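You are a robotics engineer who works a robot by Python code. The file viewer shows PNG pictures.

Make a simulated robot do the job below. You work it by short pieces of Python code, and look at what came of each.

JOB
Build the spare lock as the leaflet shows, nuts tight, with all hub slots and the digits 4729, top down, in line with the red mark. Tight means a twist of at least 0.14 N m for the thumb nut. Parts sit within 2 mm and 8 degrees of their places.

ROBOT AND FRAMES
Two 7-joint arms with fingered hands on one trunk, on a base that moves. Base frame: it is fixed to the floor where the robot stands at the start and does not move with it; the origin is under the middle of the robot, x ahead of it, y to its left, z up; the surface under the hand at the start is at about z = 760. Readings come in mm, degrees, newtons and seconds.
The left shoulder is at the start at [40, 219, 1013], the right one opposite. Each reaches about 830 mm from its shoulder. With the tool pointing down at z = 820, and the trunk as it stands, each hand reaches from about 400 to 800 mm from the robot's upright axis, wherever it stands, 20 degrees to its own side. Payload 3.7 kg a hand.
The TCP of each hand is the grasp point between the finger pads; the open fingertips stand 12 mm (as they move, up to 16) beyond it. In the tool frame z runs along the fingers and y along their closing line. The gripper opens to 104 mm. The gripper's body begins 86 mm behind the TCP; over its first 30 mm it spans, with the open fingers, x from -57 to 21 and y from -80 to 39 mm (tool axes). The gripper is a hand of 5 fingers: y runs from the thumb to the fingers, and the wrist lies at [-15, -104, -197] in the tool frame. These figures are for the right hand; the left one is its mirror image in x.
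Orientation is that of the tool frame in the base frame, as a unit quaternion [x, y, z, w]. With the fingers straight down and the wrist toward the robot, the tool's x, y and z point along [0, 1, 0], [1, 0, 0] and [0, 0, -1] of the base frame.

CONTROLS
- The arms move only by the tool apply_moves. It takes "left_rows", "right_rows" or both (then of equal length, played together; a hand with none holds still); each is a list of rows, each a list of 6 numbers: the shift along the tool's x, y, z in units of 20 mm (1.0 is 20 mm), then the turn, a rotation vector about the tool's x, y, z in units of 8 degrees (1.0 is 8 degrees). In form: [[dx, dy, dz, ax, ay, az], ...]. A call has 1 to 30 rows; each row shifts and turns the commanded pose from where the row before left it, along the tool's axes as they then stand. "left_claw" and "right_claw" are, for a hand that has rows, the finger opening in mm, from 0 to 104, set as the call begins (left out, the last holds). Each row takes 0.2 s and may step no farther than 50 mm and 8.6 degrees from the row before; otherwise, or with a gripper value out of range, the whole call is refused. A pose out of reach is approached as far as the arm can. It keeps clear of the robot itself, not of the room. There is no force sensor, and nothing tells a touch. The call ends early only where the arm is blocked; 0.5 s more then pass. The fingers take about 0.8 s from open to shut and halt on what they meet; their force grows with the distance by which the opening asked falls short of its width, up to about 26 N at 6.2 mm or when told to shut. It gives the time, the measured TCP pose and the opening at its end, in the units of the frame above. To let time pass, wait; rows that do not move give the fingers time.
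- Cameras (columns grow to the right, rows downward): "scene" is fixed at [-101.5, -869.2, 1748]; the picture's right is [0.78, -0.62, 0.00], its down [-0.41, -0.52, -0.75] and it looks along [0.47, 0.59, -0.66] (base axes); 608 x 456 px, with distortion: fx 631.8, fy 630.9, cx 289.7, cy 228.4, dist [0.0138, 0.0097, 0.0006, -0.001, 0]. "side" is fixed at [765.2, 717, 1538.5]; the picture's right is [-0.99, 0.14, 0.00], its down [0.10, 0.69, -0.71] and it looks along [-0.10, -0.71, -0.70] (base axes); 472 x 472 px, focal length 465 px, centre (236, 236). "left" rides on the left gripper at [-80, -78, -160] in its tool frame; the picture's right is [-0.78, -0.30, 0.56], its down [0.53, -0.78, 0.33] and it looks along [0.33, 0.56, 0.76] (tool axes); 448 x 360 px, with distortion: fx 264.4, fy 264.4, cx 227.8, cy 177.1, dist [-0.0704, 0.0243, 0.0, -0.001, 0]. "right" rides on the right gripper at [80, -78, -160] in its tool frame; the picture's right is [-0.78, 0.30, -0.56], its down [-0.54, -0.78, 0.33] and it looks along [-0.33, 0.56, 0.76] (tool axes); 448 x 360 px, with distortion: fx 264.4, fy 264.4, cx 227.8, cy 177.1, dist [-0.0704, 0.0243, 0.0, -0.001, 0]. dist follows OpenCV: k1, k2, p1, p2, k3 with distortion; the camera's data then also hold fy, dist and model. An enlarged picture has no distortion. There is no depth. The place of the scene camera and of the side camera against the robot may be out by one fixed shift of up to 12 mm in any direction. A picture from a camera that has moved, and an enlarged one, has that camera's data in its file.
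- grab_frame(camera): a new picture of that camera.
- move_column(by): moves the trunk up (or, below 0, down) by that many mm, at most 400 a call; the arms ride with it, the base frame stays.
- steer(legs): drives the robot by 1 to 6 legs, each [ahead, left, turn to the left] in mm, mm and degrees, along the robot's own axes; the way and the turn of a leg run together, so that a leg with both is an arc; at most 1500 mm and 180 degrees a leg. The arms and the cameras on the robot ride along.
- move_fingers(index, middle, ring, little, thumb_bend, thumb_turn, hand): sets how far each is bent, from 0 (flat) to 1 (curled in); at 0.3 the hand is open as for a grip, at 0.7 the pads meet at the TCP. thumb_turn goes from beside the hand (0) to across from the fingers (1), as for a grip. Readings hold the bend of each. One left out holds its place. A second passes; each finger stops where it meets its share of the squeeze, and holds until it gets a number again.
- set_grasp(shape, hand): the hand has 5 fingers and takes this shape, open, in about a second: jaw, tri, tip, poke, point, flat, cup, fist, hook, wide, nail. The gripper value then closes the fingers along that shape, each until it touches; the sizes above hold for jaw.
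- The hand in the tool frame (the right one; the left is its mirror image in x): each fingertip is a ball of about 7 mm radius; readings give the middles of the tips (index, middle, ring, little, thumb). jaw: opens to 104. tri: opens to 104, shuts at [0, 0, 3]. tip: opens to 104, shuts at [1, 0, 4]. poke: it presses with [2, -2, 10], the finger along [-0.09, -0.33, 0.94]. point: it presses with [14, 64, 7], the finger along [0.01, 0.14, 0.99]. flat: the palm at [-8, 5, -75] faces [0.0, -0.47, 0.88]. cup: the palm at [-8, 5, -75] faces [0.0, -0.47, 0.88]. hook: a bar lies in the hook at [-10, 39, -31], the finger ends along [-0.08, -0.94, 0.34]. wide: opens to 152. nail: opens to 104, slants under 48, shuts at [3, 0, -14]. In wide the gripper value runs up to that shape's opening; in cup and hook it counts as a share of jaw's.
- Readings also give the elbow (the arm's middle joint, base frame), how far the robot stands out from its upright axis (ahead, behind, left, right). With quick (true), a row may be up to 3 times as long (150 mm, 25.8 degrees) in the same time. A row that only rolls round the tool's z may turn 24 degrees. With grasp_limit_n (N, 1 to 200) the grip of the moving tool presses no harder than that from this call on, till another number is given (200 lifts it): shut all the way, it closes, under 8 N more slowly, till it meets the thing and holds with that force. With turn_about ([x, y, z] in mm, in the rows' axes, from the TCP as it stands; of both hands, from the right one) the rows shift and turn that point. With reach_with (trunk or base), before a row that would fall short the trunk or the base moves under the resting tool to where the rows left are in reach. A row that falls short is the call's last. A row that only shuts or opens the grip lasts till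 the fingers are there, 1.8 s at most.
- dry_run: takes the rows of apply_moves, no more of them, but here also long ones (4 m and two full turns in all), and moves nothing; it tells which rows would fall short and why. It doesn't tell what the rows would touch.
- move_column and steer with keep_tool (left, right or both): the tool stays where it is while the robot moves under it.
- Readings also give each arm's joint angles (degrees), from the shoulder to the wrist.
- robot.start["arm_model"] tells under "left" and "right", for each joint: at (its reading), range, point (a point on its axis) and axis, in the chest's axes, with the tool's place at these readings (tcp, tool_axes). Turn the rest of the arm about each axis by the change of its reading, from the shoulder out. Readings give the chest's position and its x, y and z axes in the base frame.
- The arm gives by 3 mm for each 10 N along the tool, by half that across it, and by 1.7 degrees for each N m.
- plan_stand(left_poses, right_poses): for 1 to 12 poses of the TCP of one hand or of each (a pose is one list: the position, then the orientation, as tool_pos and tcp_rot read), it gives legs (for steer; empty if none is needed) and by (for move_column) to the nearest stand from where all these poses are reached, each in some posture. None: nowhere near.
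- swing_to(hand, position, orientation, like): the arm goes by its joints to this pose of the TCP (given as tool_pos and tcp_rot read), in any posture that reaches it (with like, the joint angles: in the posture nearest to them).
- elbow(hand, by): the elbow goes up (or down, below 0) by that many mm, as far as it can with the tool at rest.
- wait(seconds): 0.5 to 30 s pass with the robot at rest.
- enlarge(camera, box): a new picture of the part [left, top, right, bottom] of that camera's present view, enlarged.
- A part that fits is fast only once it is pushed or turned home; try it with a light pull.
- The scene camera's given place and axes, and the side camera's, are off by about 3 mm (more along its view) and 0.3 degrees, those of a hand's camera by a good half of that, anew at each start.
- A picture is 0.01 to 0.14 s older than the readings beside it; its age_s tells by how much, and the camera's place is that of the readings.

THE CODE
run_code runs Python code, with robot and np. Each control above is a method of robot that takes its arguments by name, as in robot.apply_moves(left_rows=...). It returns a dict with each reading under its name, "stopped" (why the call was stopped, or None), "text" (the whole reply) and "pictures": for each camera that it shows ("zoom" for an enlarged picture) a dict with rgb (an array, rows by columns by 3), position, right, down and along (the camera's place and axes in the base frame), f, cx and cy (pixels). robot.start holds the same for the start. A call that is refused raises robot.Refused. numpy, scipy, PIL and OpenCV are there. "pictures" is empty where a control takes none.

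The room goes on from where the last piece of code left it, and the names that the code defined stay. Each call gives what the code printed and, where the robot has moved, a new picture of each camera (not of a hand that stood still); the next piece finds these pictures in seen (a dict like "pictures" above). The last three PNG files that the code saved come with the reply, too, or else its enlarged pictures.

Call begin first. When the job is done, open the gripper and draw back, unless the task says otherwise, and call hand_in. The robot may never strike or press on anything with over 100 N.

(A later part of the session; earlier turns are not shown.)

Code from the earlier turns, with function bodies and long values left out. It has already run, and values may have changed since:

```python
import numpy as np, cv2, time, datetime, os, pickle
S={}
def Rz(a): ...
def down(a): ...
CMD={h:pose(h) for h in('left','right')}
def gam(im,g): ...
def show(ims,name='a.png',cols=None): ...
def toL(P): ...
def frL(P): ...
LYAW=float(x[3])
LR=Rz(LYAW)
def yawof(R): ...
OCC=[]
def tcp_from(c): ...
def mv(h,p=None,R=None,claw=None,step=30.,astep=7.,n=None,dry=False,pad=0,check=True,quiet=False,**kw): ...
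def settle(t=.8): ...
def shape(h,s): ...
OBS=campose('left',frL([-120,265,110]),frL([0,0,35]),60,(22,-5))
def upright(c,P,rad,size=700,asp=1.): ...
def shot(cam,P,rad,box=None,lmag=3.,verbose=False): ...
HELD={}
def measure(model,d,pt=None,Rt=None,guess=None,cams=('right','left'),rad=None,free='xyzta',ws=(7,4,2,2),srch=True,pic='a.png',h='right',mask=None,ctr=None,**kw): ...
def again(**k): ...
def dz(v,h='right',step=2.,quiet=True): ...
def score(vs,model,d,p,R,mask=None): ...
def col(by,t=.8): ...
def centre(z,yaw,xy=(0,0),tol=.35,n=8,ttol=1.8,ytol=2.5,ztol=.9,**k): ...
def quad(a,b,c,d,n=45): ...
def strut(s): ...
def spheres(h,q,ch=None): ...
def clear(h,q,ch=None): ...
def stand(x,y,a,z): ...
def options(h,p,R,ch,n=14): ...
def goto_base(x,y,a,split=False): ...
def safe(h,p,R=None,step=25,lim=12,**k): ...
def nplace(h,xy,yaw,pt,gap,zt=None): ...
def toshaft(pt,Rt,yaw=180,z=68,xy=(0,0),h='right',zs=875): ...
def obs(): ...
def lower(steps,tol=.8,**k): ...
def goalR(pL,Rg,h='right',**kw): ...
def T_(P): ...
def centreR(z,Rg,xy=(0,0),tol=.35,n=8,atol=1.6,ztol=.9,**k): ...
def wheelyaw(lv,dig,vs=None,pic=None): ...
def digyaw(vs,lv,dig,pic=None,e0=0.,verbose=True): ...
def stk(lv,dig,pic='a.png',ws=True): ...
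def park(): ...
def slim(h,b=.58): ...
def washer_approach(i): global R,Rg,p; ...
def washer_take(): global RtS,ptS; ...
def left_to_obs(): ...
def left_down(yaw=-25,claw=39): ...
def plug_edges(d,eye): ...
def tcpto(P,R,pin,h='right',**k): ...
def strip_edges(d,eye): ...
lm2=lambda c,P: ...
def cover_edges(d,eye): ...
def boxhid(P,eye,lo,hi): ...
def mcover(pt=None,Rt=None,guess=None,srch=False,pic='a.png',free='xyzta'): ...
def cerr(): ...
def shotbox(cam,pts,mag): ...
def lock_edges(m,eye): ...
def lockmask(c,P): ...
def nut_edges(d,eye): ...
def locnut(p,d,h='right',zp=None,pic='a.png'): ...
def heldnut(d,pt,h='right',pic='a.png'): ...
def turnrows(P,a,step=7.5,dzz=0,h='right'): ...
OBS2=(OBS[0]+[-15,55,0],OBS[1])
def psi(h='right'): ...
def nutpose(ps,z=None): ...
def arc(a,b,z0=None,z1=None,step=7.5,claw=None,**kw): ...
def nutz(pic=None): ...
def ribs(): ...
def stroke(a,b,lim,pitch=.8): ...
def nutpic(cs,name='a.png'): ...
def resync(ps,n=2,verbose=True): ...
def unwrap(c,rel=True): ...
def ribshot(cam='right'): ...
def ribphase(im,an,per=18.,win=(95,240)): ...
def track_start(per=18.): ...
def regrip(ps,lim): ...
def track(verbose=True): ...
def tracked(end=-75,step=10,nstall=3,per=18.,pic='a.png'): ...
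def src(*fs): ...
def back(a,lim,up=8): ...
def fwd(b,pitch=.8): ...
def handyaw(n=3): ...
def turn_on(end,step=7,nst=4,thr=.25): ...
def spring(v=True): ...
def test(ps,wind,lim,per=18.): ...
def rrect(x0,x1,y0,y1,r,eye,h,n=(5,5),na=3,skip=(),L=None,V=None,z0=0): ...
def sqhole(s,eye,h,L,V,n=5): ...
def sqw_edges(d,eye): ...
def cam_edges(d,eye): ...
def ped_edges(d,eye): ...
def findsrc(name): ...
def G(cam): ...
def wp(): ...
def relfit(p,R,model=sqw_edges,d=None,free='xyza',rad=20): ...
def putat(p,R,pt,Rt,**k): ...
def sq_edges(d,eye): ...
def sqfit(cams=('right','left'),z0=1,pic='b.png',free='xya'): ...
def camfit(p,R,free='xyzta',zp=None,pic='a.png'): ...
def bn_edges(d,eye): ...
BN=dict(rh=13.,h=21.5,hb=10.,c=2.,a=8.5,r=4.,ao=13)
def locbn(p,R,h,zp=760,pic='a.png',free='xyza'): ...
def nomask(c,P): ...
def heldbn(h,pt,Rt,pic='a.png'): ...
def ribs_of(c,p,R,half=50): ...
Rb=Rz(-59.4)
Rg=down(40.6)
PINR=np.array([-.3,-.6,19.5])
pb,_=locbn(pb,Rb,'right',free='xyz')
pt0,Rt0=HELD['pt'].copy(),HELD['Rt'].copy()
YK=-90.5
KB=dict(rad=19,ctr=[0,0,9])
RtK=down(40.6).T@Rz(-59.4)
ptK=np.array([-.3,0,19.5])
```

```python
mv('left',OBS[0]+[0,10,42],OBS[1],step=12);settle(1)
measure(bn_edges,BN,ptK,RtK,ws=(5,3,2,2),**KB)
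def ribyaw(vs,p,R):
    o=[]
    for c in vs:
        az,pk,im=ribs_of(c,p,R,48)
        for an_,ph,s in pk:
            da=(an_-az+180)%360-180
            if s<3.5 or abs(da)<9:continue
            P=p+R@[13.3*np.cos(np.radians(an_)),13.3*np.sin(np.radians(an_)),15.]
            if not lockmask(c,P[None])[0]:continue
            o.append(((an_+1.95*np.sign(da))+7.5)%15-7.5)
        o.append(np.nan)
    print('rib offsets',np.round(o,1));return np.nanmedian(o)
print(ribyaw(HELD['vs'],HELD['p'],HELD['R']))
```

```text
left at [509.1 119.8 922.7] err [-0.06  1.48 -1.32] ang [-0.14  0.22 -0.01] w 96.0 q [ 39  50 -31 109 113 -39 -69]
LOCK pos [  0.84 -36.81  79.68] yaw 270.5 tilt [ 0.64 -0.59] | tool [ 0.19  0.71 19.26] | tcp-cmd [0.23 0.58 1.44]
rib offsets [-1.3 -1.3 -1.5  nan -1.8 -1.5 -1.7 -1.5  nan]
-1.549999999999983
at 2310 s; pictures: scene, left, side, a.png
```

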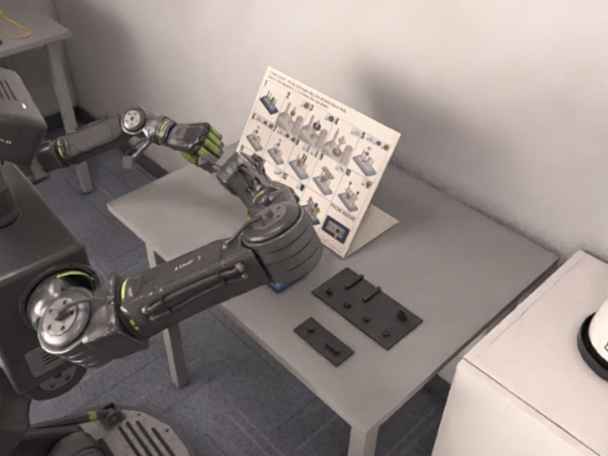

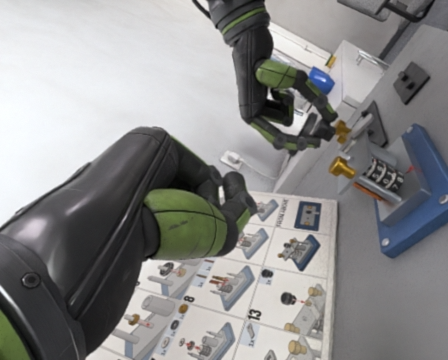

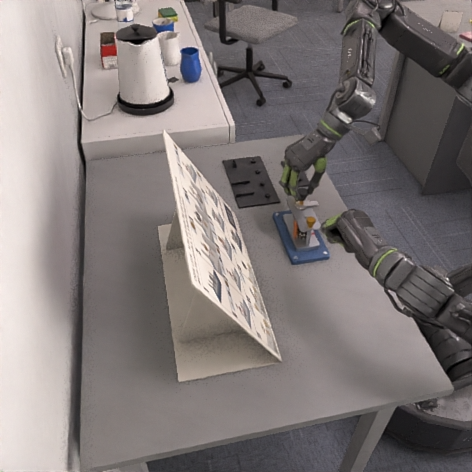

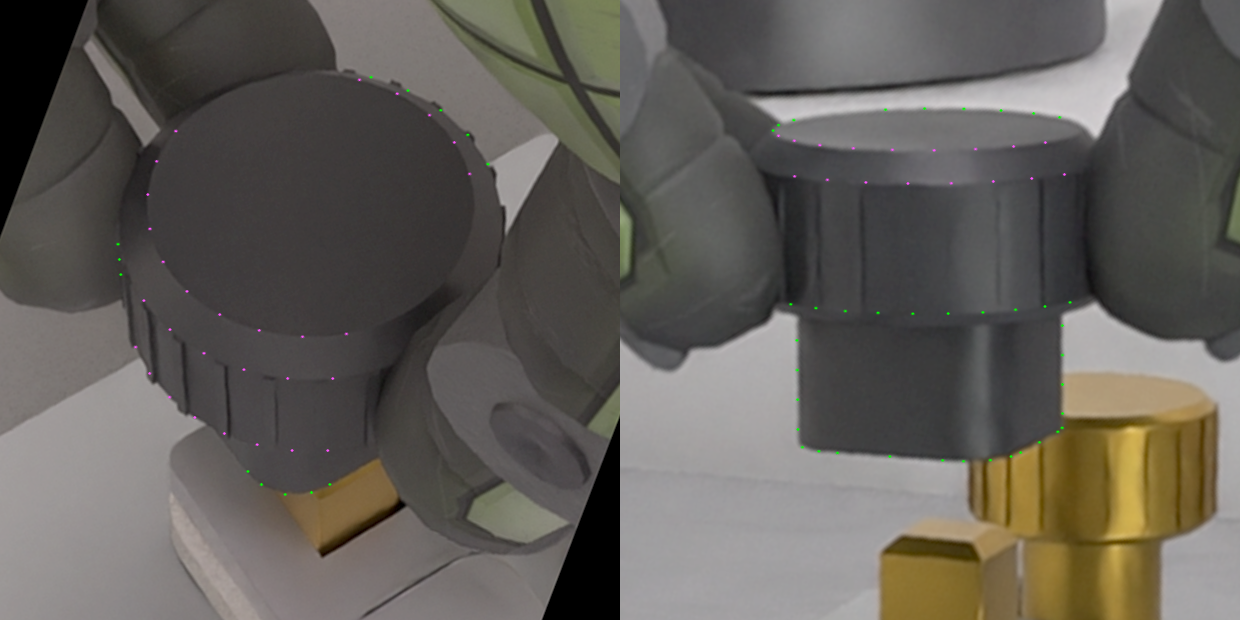

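```python
def fixyaw():
    d=ribyaw(HELD['vs'],HELD['p'],HELD['R'])
    if np.isfinite(d):HELD['R']=HELD['R']@Rz(d);HELD['Rt']=HELD['Rt']@Rz(d)
    print('yaw by ribs %.1f'%(yawof(LR.T@HELD['R'])%360))
fixyaw();KB2=dict(KB,free='xyzt',ws=(4,3,2,2))
print(centre(76,269.6,xy=(0,-38.15),tol=.6,ttol=1.2,ytol=.9,**KB2));fixyaw()
print(centre(73.5,269.6,xy=(0,-38.15),tol=.3,ttol=1.2,ytol=1.,n=10,**KB2));fixyaw()
```

```text
rib offsets [-1.3 -1.3 -1.5  nan -1.8 -1.5 -1.7 -1.5  nan]
yaw by ribs 268.9
LOCK pos [ -0.07 -38.42  75.35] yaw 268.9 tilt [ 0.9  -0.45] | tool [ 0.11  0.68 19.37] | tcp-cmd [0.2  0.39 0.91]
True
rib offsets [ 0.2 -0.  -0.   nan  0.5  0.3  0.4  nan]
yaw by ribs 269.2
LOCK pos [  0.11 -38.23  73.27] yaw 269.2 tilt [-0.1  -0.06] | tool [ 0.08  0.64 19.38] | tcp-cmd [0.33 0.42 0.69]
True
rib offsets [-0.4 -0.4 -0.4  nan  0.1 -0.1 -0.1 -0.   nan]
yaw by ribs 269.0
at 2314 s; pictures: scene, right, side, a.png
```

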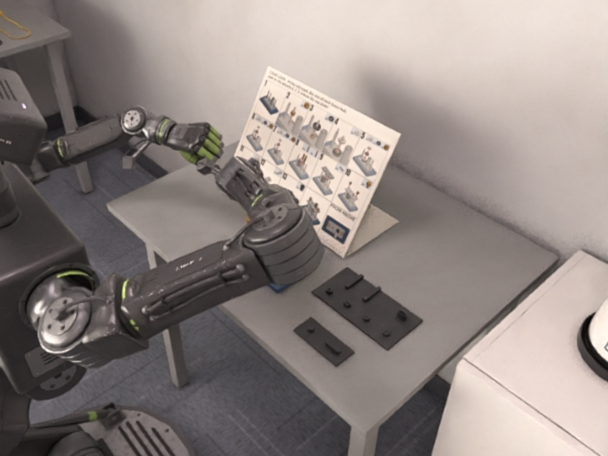

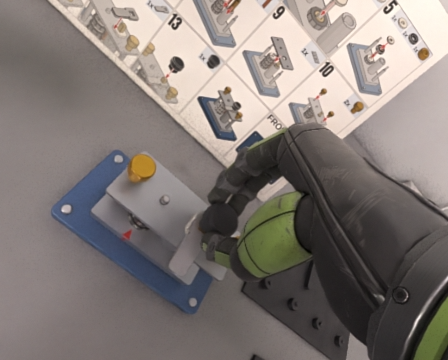

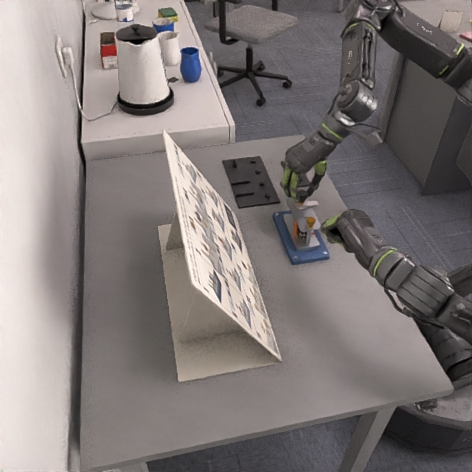

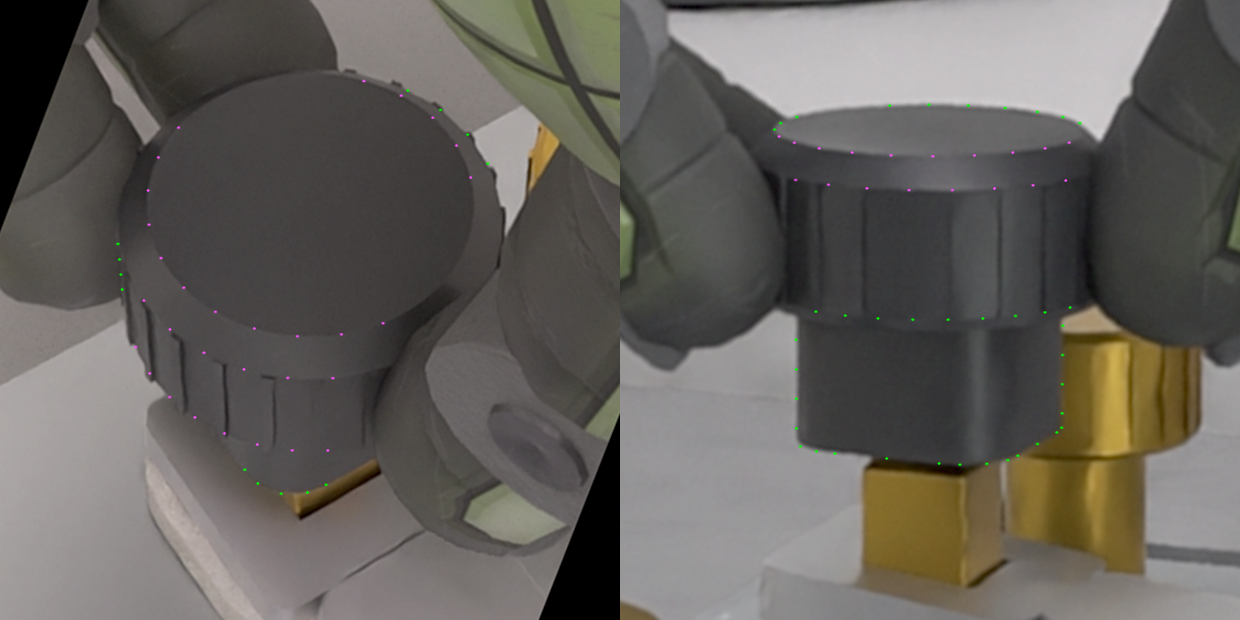

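```python
ok=lower([1.6,1.5,1.6,1.6,1.5],tol=.9,**KB2);print(ok,S['right_fingertips']);fixyaw()
```

```text
col -1.6 chest [2.3, 2.6, 1028.6]
LOCK pos [  0.18 -38.67  71.79] yaw 269.1 tilt [-0.34  1.71] | tool [-0.55  0.75 19.49] | tcp-cmd [0.17 0.57 0.91]
col -1.5 chest [2.1, 2.6, 1028.6]
LOCK pos [  0.09 -38.3   71.4 ] yaw 269.1 tilt [ 0.34 -0.14] | tool [-0.03  0.52 19.33] | tcp-cmd [0.39 0.47 1.87]
col -1.6 chest [1.8, 2.6, 1025.1]
LOCK pos [ -0.1  -38.57  68.73] yaw 269.1 tilt [-0.15  0.17] | tool [-0.69  0.62 19.42] | tcp-cmd [-0.03  0.8   0.89]
col -1.6 chest [1.8, 2.6, 1025.1]
LOCK pos [  0.33 -38.87  66.97] yaw 269.1 tilt [-0.36  0.51] | tool [-0.77  0.66 19.68] | tcp-cmd [0.35 0.61 0.98]
col -1.5 chest [1.8, 3.0, 1022.8]
LOCK pos [  0.28 -38.96  65.59] yaw 269.1 tilt [-0.25 -0.25] | tool [-0.49  0.55 19.36] | tcp-cmd [0.48 0.27 0.79]
True [[9.7, 15.7, 3.8], [-9.6, 16.1, 4.3], [-25.0, -4.1, -64.7], [-36.8, -6.2, -70.6], [-0.6, -17.1, 2.9]]
rib offsets [-1.2 -1.4 -1.4  nan  1.7  2.1  1.8  1.8  nan]
yaw by ribs 270.7
at 2336 s; pictures: scene, right, left, side, a.png
```

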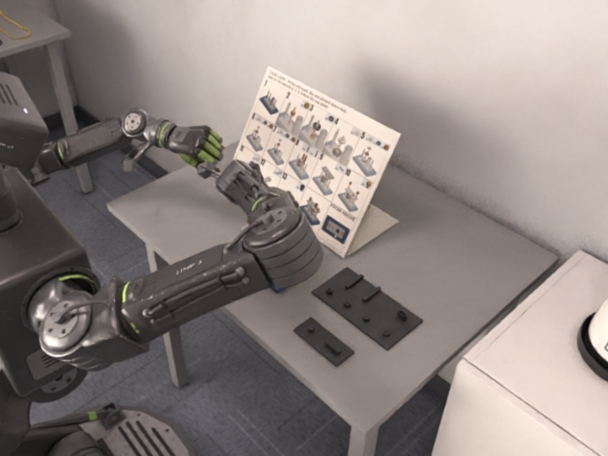

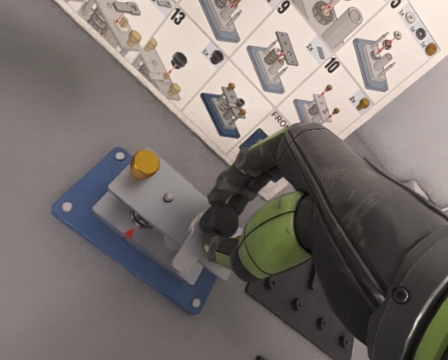

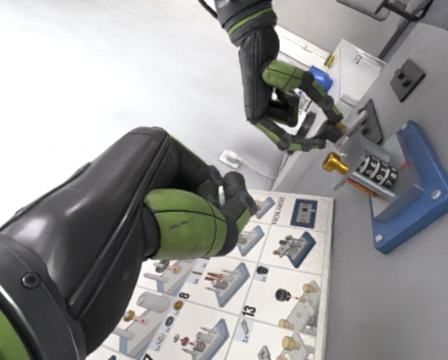

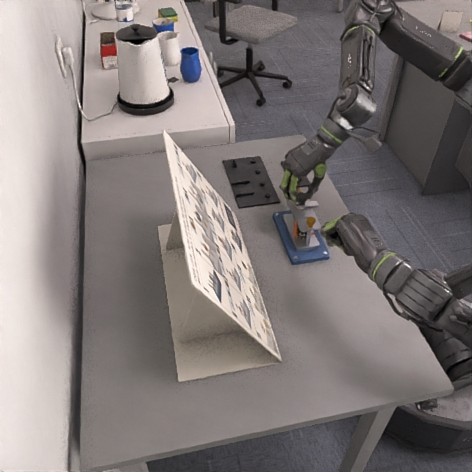

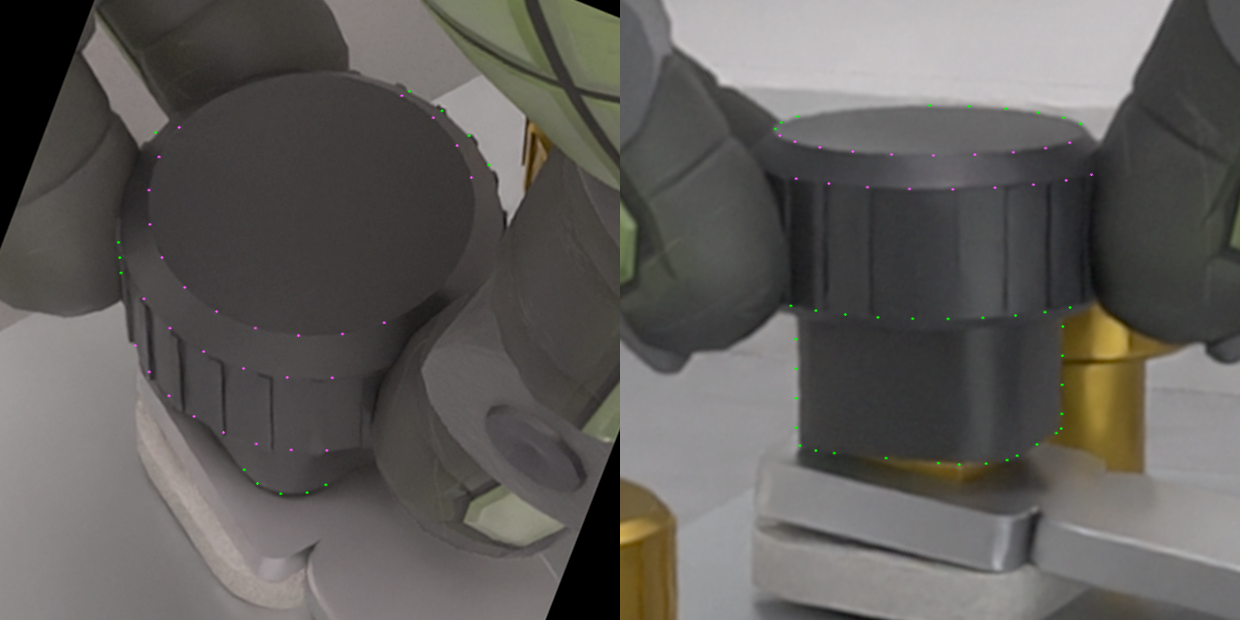

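```python
ok=lower([1.3,1.2,1.2,1.2],tol=1.2,**KB2);print(ok,S['right_fingertips']);fixyaw()
```

```text
col -1.3 chest [0.9, 1.4, 1019.1]
LOCK pos [ -0.21 -38.75  64.3 ] yaw 270.7 tilt [-0.35  0.37] | tool [-0.46  0.53 19.38] | tcp-cmd [-0.    0.41  0.82]
col -1.2 chest [0.9, 1.4, 1019.1]
LOCK pos [ -0.18 -38.6   63.26] yaw 270.7 tilt [0.31 0.31] | tool [-0.09  0.39 19.41] | tcp-cmd [0.25 0.24 1.01]
col -1.2 chest [0.9, 1.4, 1019.1]
LOCK pos [ -0.34 -38.15  62.6 ] yaw 270.7 tilt [-0.25  0.24] | tool [-0.15  0.69 19.38] | tcp-cmd [-0.25  0.66  1.51]
col -1.2 chest [0.4, 1.5, 1019.1]
LOCK pos [  0.22 -38.25  62.85] yaw 270.7 tilt [-0.85  2.02] | tool [-0.41  0.42 19.07] | tcp-cmd [0.48 0.89 2.65]
True [[9.7, 15.7, 3.8], [-7.3, 16.8, 3.8], [-25.0, -4.1, -64.7], [-36.8, -6.2, -70.6], [0.6, -16.6, 2.5]]
rib offsets [-2.6 -2.6 -2.6  nan -3.  -3.4 -3.1  nan]
yaw by ribs 267.9
at 2342 s; pictures: scene, left, side, a.png
```

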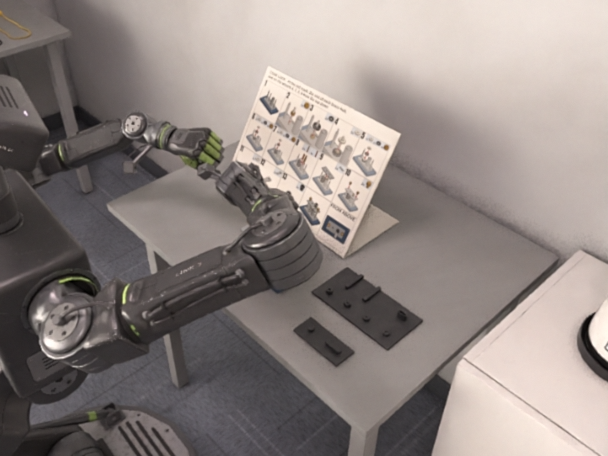

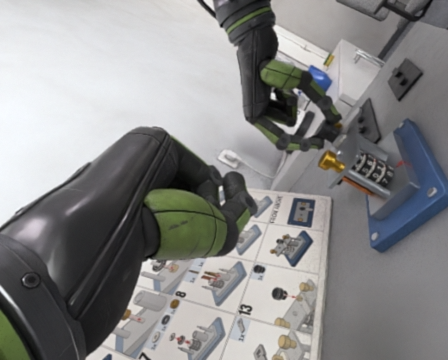

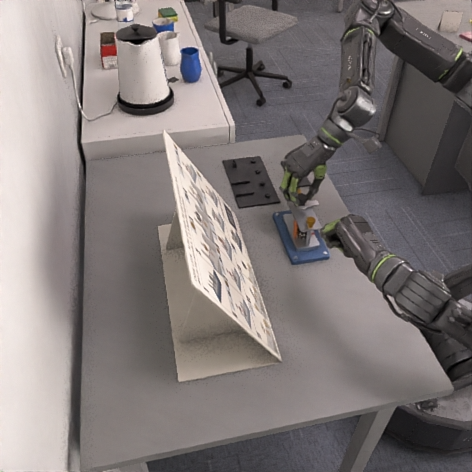

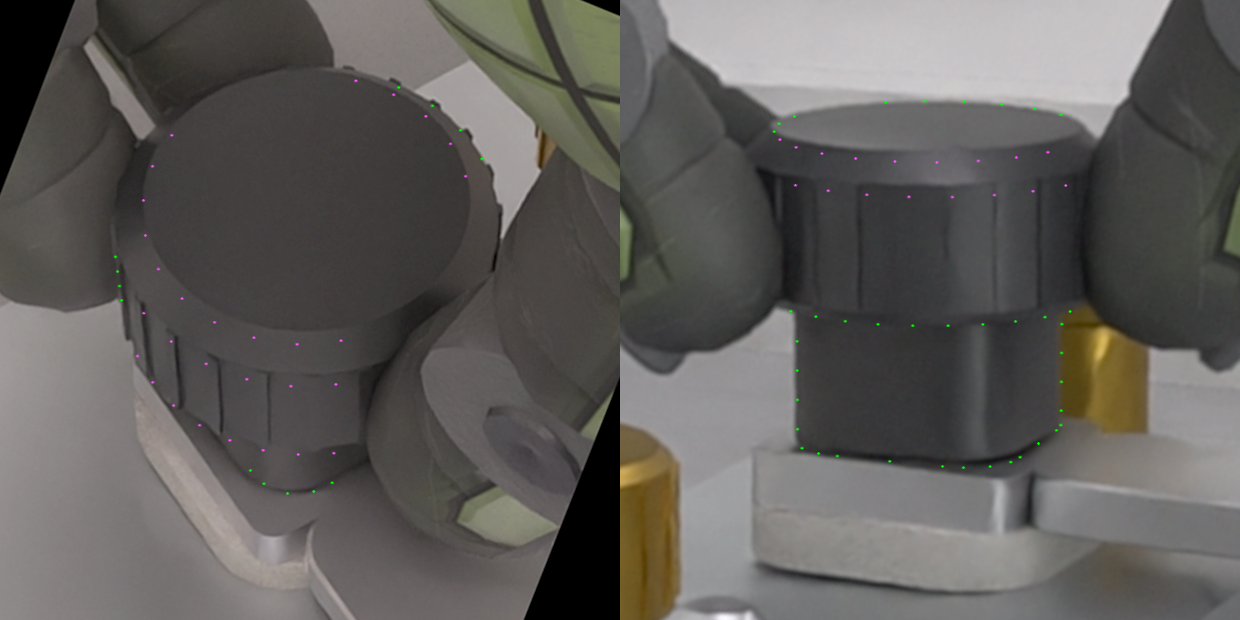

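```python
def knobshot():
    c=shot('left',frL([0,-38,66]),20);return upright(c,frL([0,-38,66]),16,620)['rgb']
ims=[knobshot()]
for i in range(2):
    col(-1.5);again(srch=True,pic=None,**KB2)
ims.append(knobshot())
col(4.8);again(srch=True,pic=None,**KB2);ims.append(knobshot())
col(1.8);again(srch=True,pic=None,**KB2);ims.append(knobshot())
show([gam(u,.7) for u in ims],'a.png',cols=2)
```

```text
col -1.5 chest [2.2, 1.8, 1016.5]
LOCK pos [  0.05 -38.34  62.87] yaw 271.9 tilt [-0.81  1.68] | tool [-0.24  0.45 19.  ] | tcp-cmd [0.33 0.59 4.1 ]
col -1.5 chest [2.0, 1.8, 1016.5]
LOCK pos [  0.26 -38.09  62.72] yaw 267.9 tilt [-0.95  1.63] | tool [-0.17  0.51 18.99] | tcp-cmd [0.46 0.76 5.44]
col 4.8 chest [1.3, 2.8, 1015.1]
LOCK pos [  0.17 -39.52  62.81] yaw 267.9 tilt [-0.29  1.66] | tool [-1.02  0.77 19.52] | tcp-cmd [0.07 0.16 1.27]
col 1.8 chest [2.5, 2.4, 1018.8]
LOCK pos [ -1.05 -38.69  63.91] yaw 263.9 tilt [ 0.39 -0.11] | tool [-0.46 -0.24 19.48] | tcp-cmd [-0.08  0.6   0.54]
at 2348 s; pictures: scene, left, side, a.png
```

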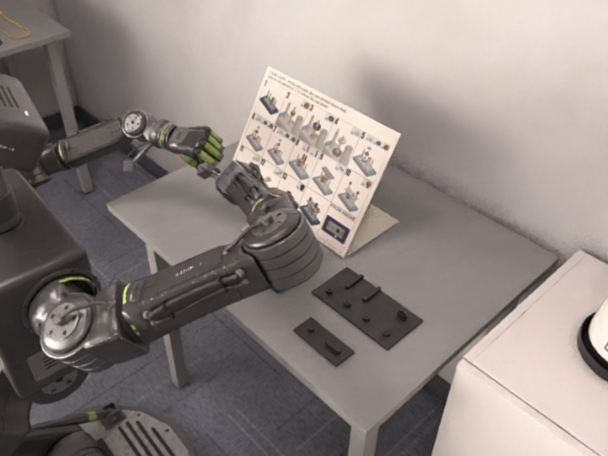

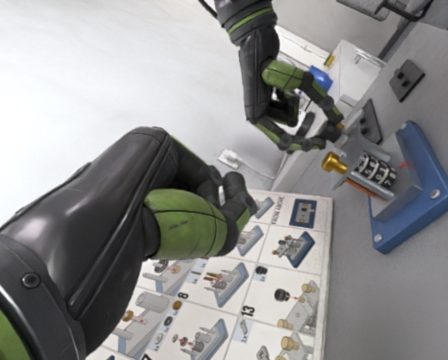

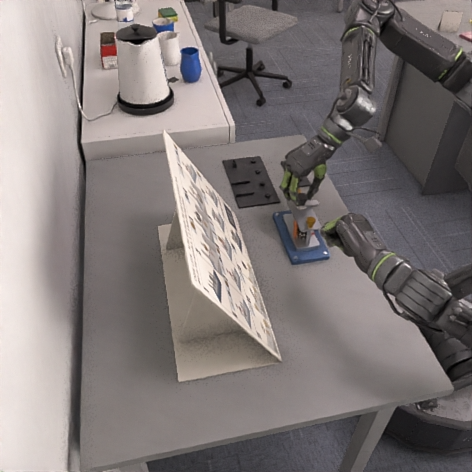

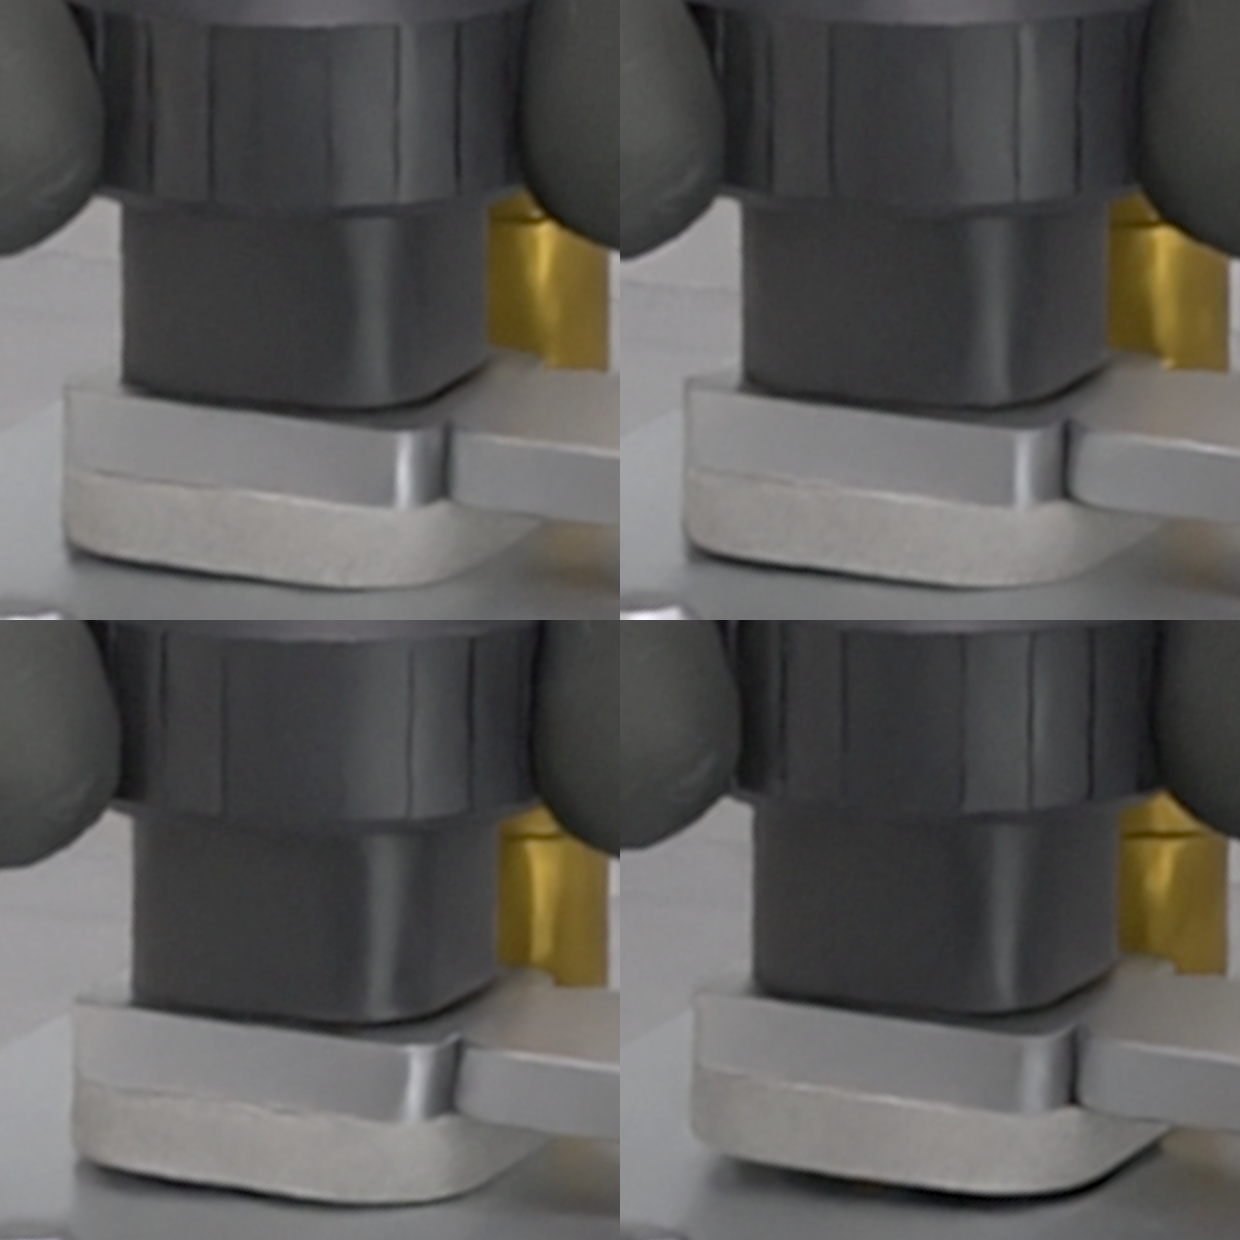

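```python
col(-1.8);again(srch=False,pic=None,**KB2);col(-1.8);again(srch=False,pic=None,**KB2);ims=[knobshot()]
mv('right',claw=35,grasp_limit_n=200,quiet=True);settle(1.);ims.append(knobshot())
dz(32,step=5);settle(1.);ims.append(knobshot())
show([gam(u,.7) for u in ims],'b.png')
measure(bn_edges,BN,guess=(frL([0,-38.2,62.9]),LR@Rz(269)),**KB2);fixyaw()
```

```text
col -1.8 chest [2.3, 2.4, 1018.8]
LOCK pos [  0.14 -38.59  63.17] yaw 263.9 tilt [-0.54 -0.64] | tool [-0.4   0.77 19.43] | tcp-cmd [0.12 0.47 1.53]
col -1.8 chest [1.7, 2.8, 1015.3]
LOCK pos [  0.36 -38.48  63.19] yaw 263.9 tilt [-0.08 -0.37] | tool [-0.4   0.6  18.97] | tcp-cmd [0.49 0.62 2.89]
LOCK pos [  0.38 -38.09  63.28] yaw 265.0 tilt [-0.34 -0.16] | tool [-0.29  0.75 49.27] | tcp-cmd [-0.07  1.    1.28]
rib offsets [3.6 3.6 3.4 3.7 3.5 3.5 nan 3.5 3.7 3.5 3.8 nan]
yaw by ribs 268.5
at 2356 s; pictures: scene, right, left, side, b.png, a.png
```

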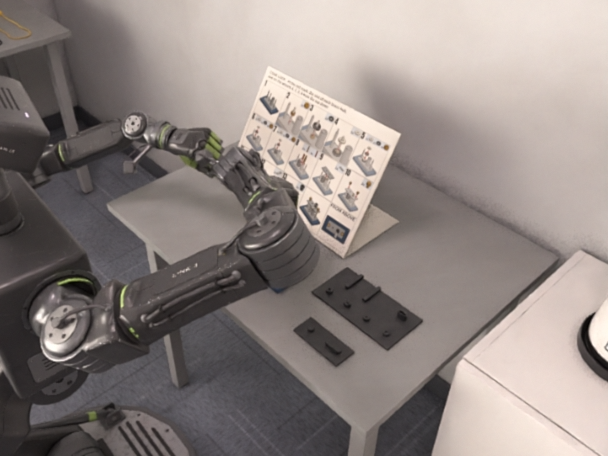

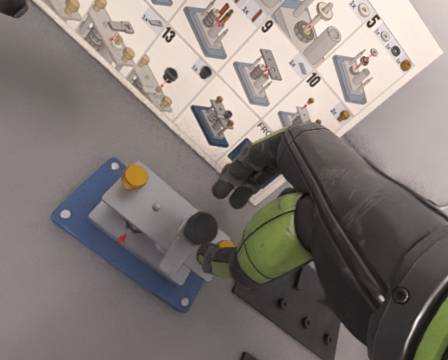

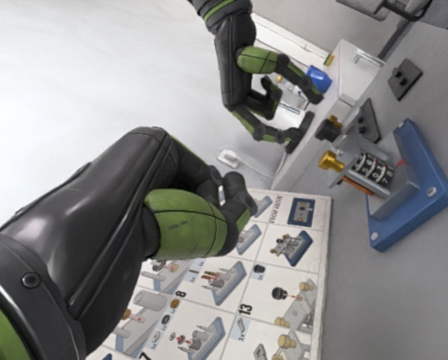

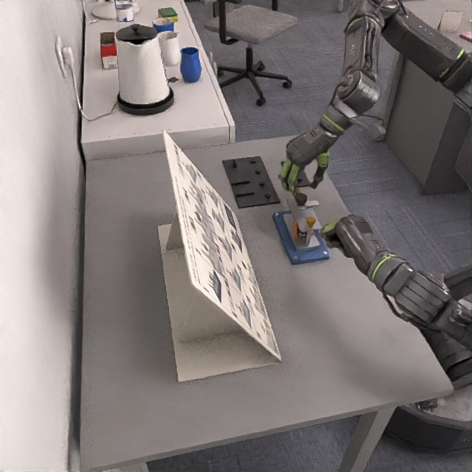

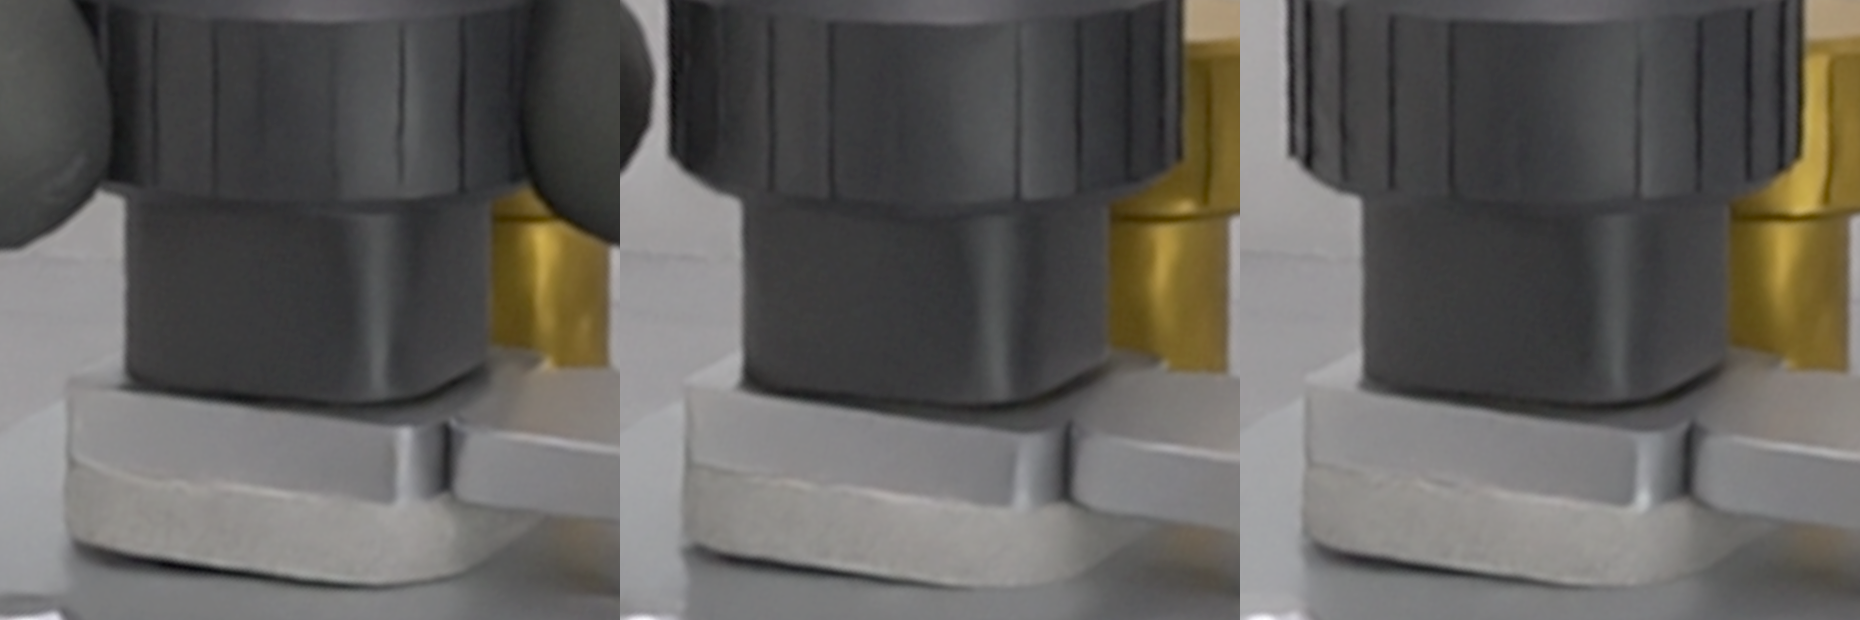

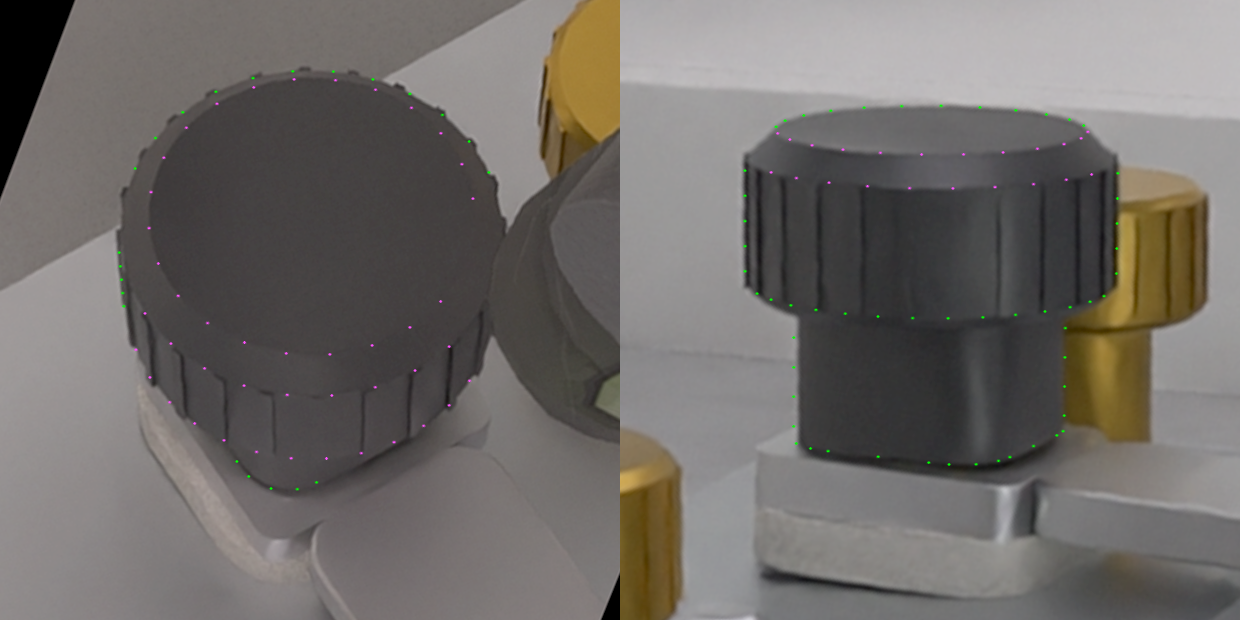

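```python
dz(15,step=6);shape('right','poke');settle(.5);print(S['right_fingertips'])
Rg=down(LYAW+10);POKE=np.array([2,-2,10.]);top=frL([0.2,-38.2,85.25])
c=shot('right',top,10);tp,tR=tcp_from(c);HELD['tp']=tp
tcpto(top+[0,0,6],Rg,POKE,step=5);settle(.8)
c=shot('right',top,16);tp,tR=tcp_from(c);HELD['tp']=tp;print('tip',toL(tp+tR@POKE),toL(tp+tR@np.array(S['right_fingertips'][0])))
c2=shot('left',top,22);show([gam(upright(c,top,24,620)['rgb'],.7),gam(upright(c2,top,24,620)['rgb'],.7)],'a.png')
```

```text
[[1.4, 0.7, 2.4], [-9.0, -4.7, -47.1], [-25.6, -8.5, -55.4], [-37.4, -9.7, -61.9], [7.1, -3.2, -40.9]]
right at [499.1 -66.4 884.8] err [-0.51  0.75  0.72] ang [0.03 0.41 0.2 ] w 0.0 q [ 122   32 -116  110   77  -57   71]
tip [ -0.86 -38.13  92.3 ] [  1.95 -38.24  99.88]
at 2361 s; pictures: scene, right, side, a.png
```

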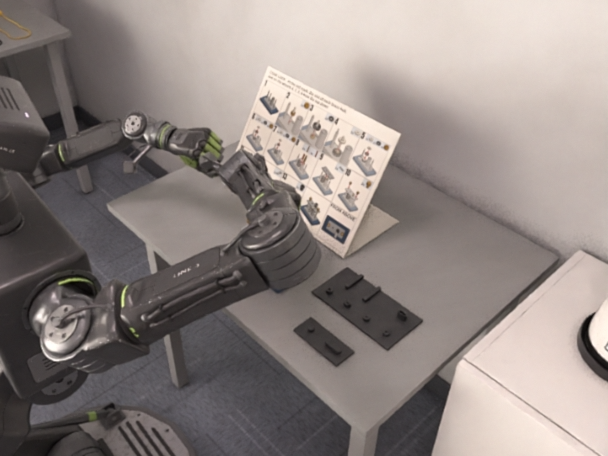

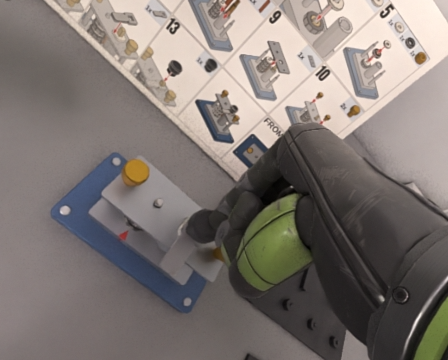

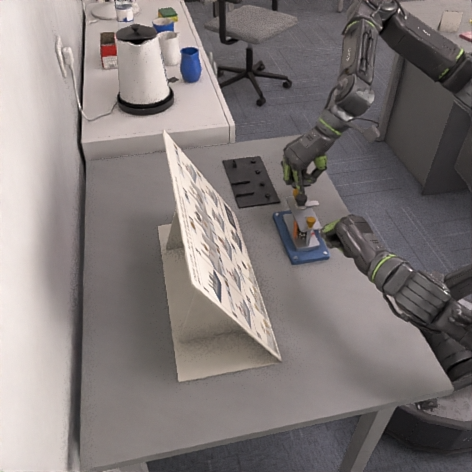

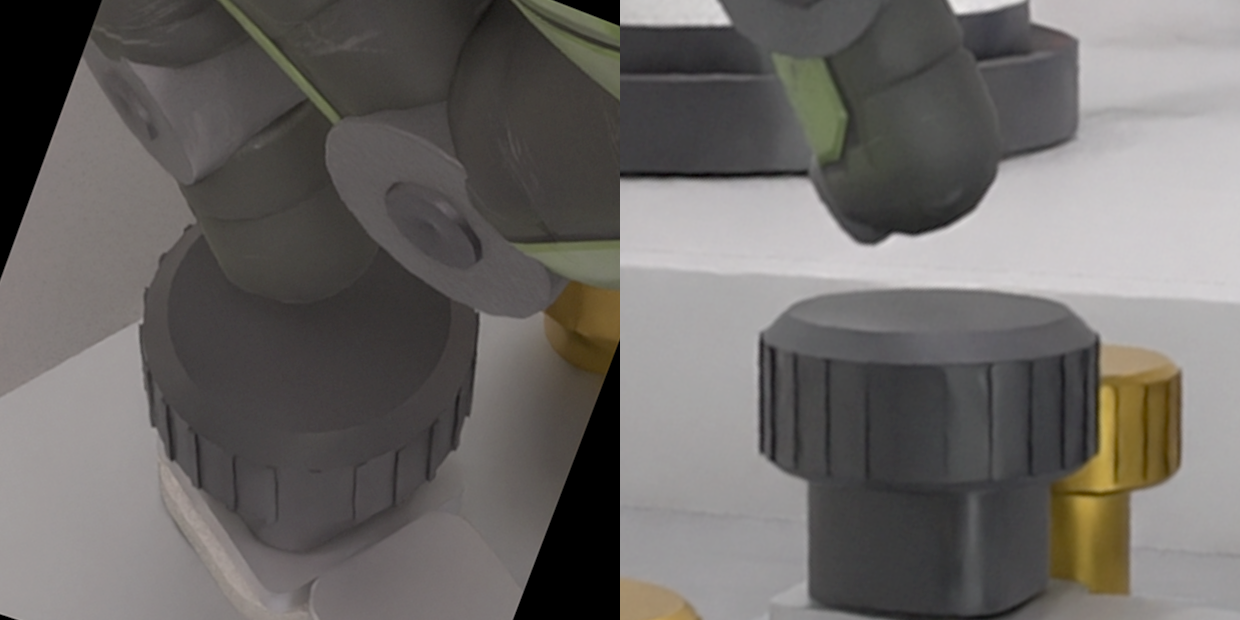

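```python
mv('right',CMD['right'][0]+LR@[-2.5,0,0],step=2,quiet=True);settle(.8)
def give():
    c=shot('right',top,10);tp,tR=tcp_from(c);return (tp-CMD['right'][0])
g0=give();ims=[knobshot()]
for s in(5,3,3,2.5,2):
    col(-s);g=give()-g0;print('give',g,'force %.0f N'%(g[2]*3.33),S['right_fingertips'][0])
    if g[2]*3.33>26 or np.linalg.norm(np.array(S['right_fingertips'][0])-[1.4,.7,2.4])>7:break
ims.append(knobshot());col(22);ims.append(knobshot());show([gam(u,.7) for u in ims],'b.png')
measure(bn_edges,BN,guess=(frL([0,-38.2,63.2]),LR@Rz(268.5)),srch=False,**KB2);fixyaw()
```

```text
col -5 chest [2.0, 2.6, 1011.5]
give [ 0.37 -0.28 -0.11] force -0 N [3.0, -1.5, 1.7]
col -3 chest [0.5, 2.1, 1009.2]
give [0.21 0.22 3.21] force 11 N [2.1, 0.1, 3.4]
col -3 chest [0.2, 3.2, 1005.6]
give [0.47 0.28 5.37] force 18 N [1.4, -1.2, 2.2]
col -2.5 chest [-0.5, 3.1, 1005.6]
give [-0.    0.64  7.97] force 27 N [2.1, -1.1, 2.6]
col 22 chest [1.9, 1.7, 1024.6]
LOCK pos [ -0.26 -38.3   63.17] yaw 268.5 tilt [ 0.17 -0.08] | tool [ 1.48  1.68 47.1 ] | tcp-cmd [-0.64  0.09  1.13]
rib offsets [-0.8 -0.5 -0.8 -0.8 -0.8 -0.6  nan -0.6 -0.4 -0.6 -1.   nan]
yaw by ribs 267.8
at 2371 s; pictures: scene, right, left, side, b.png, a.png
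```

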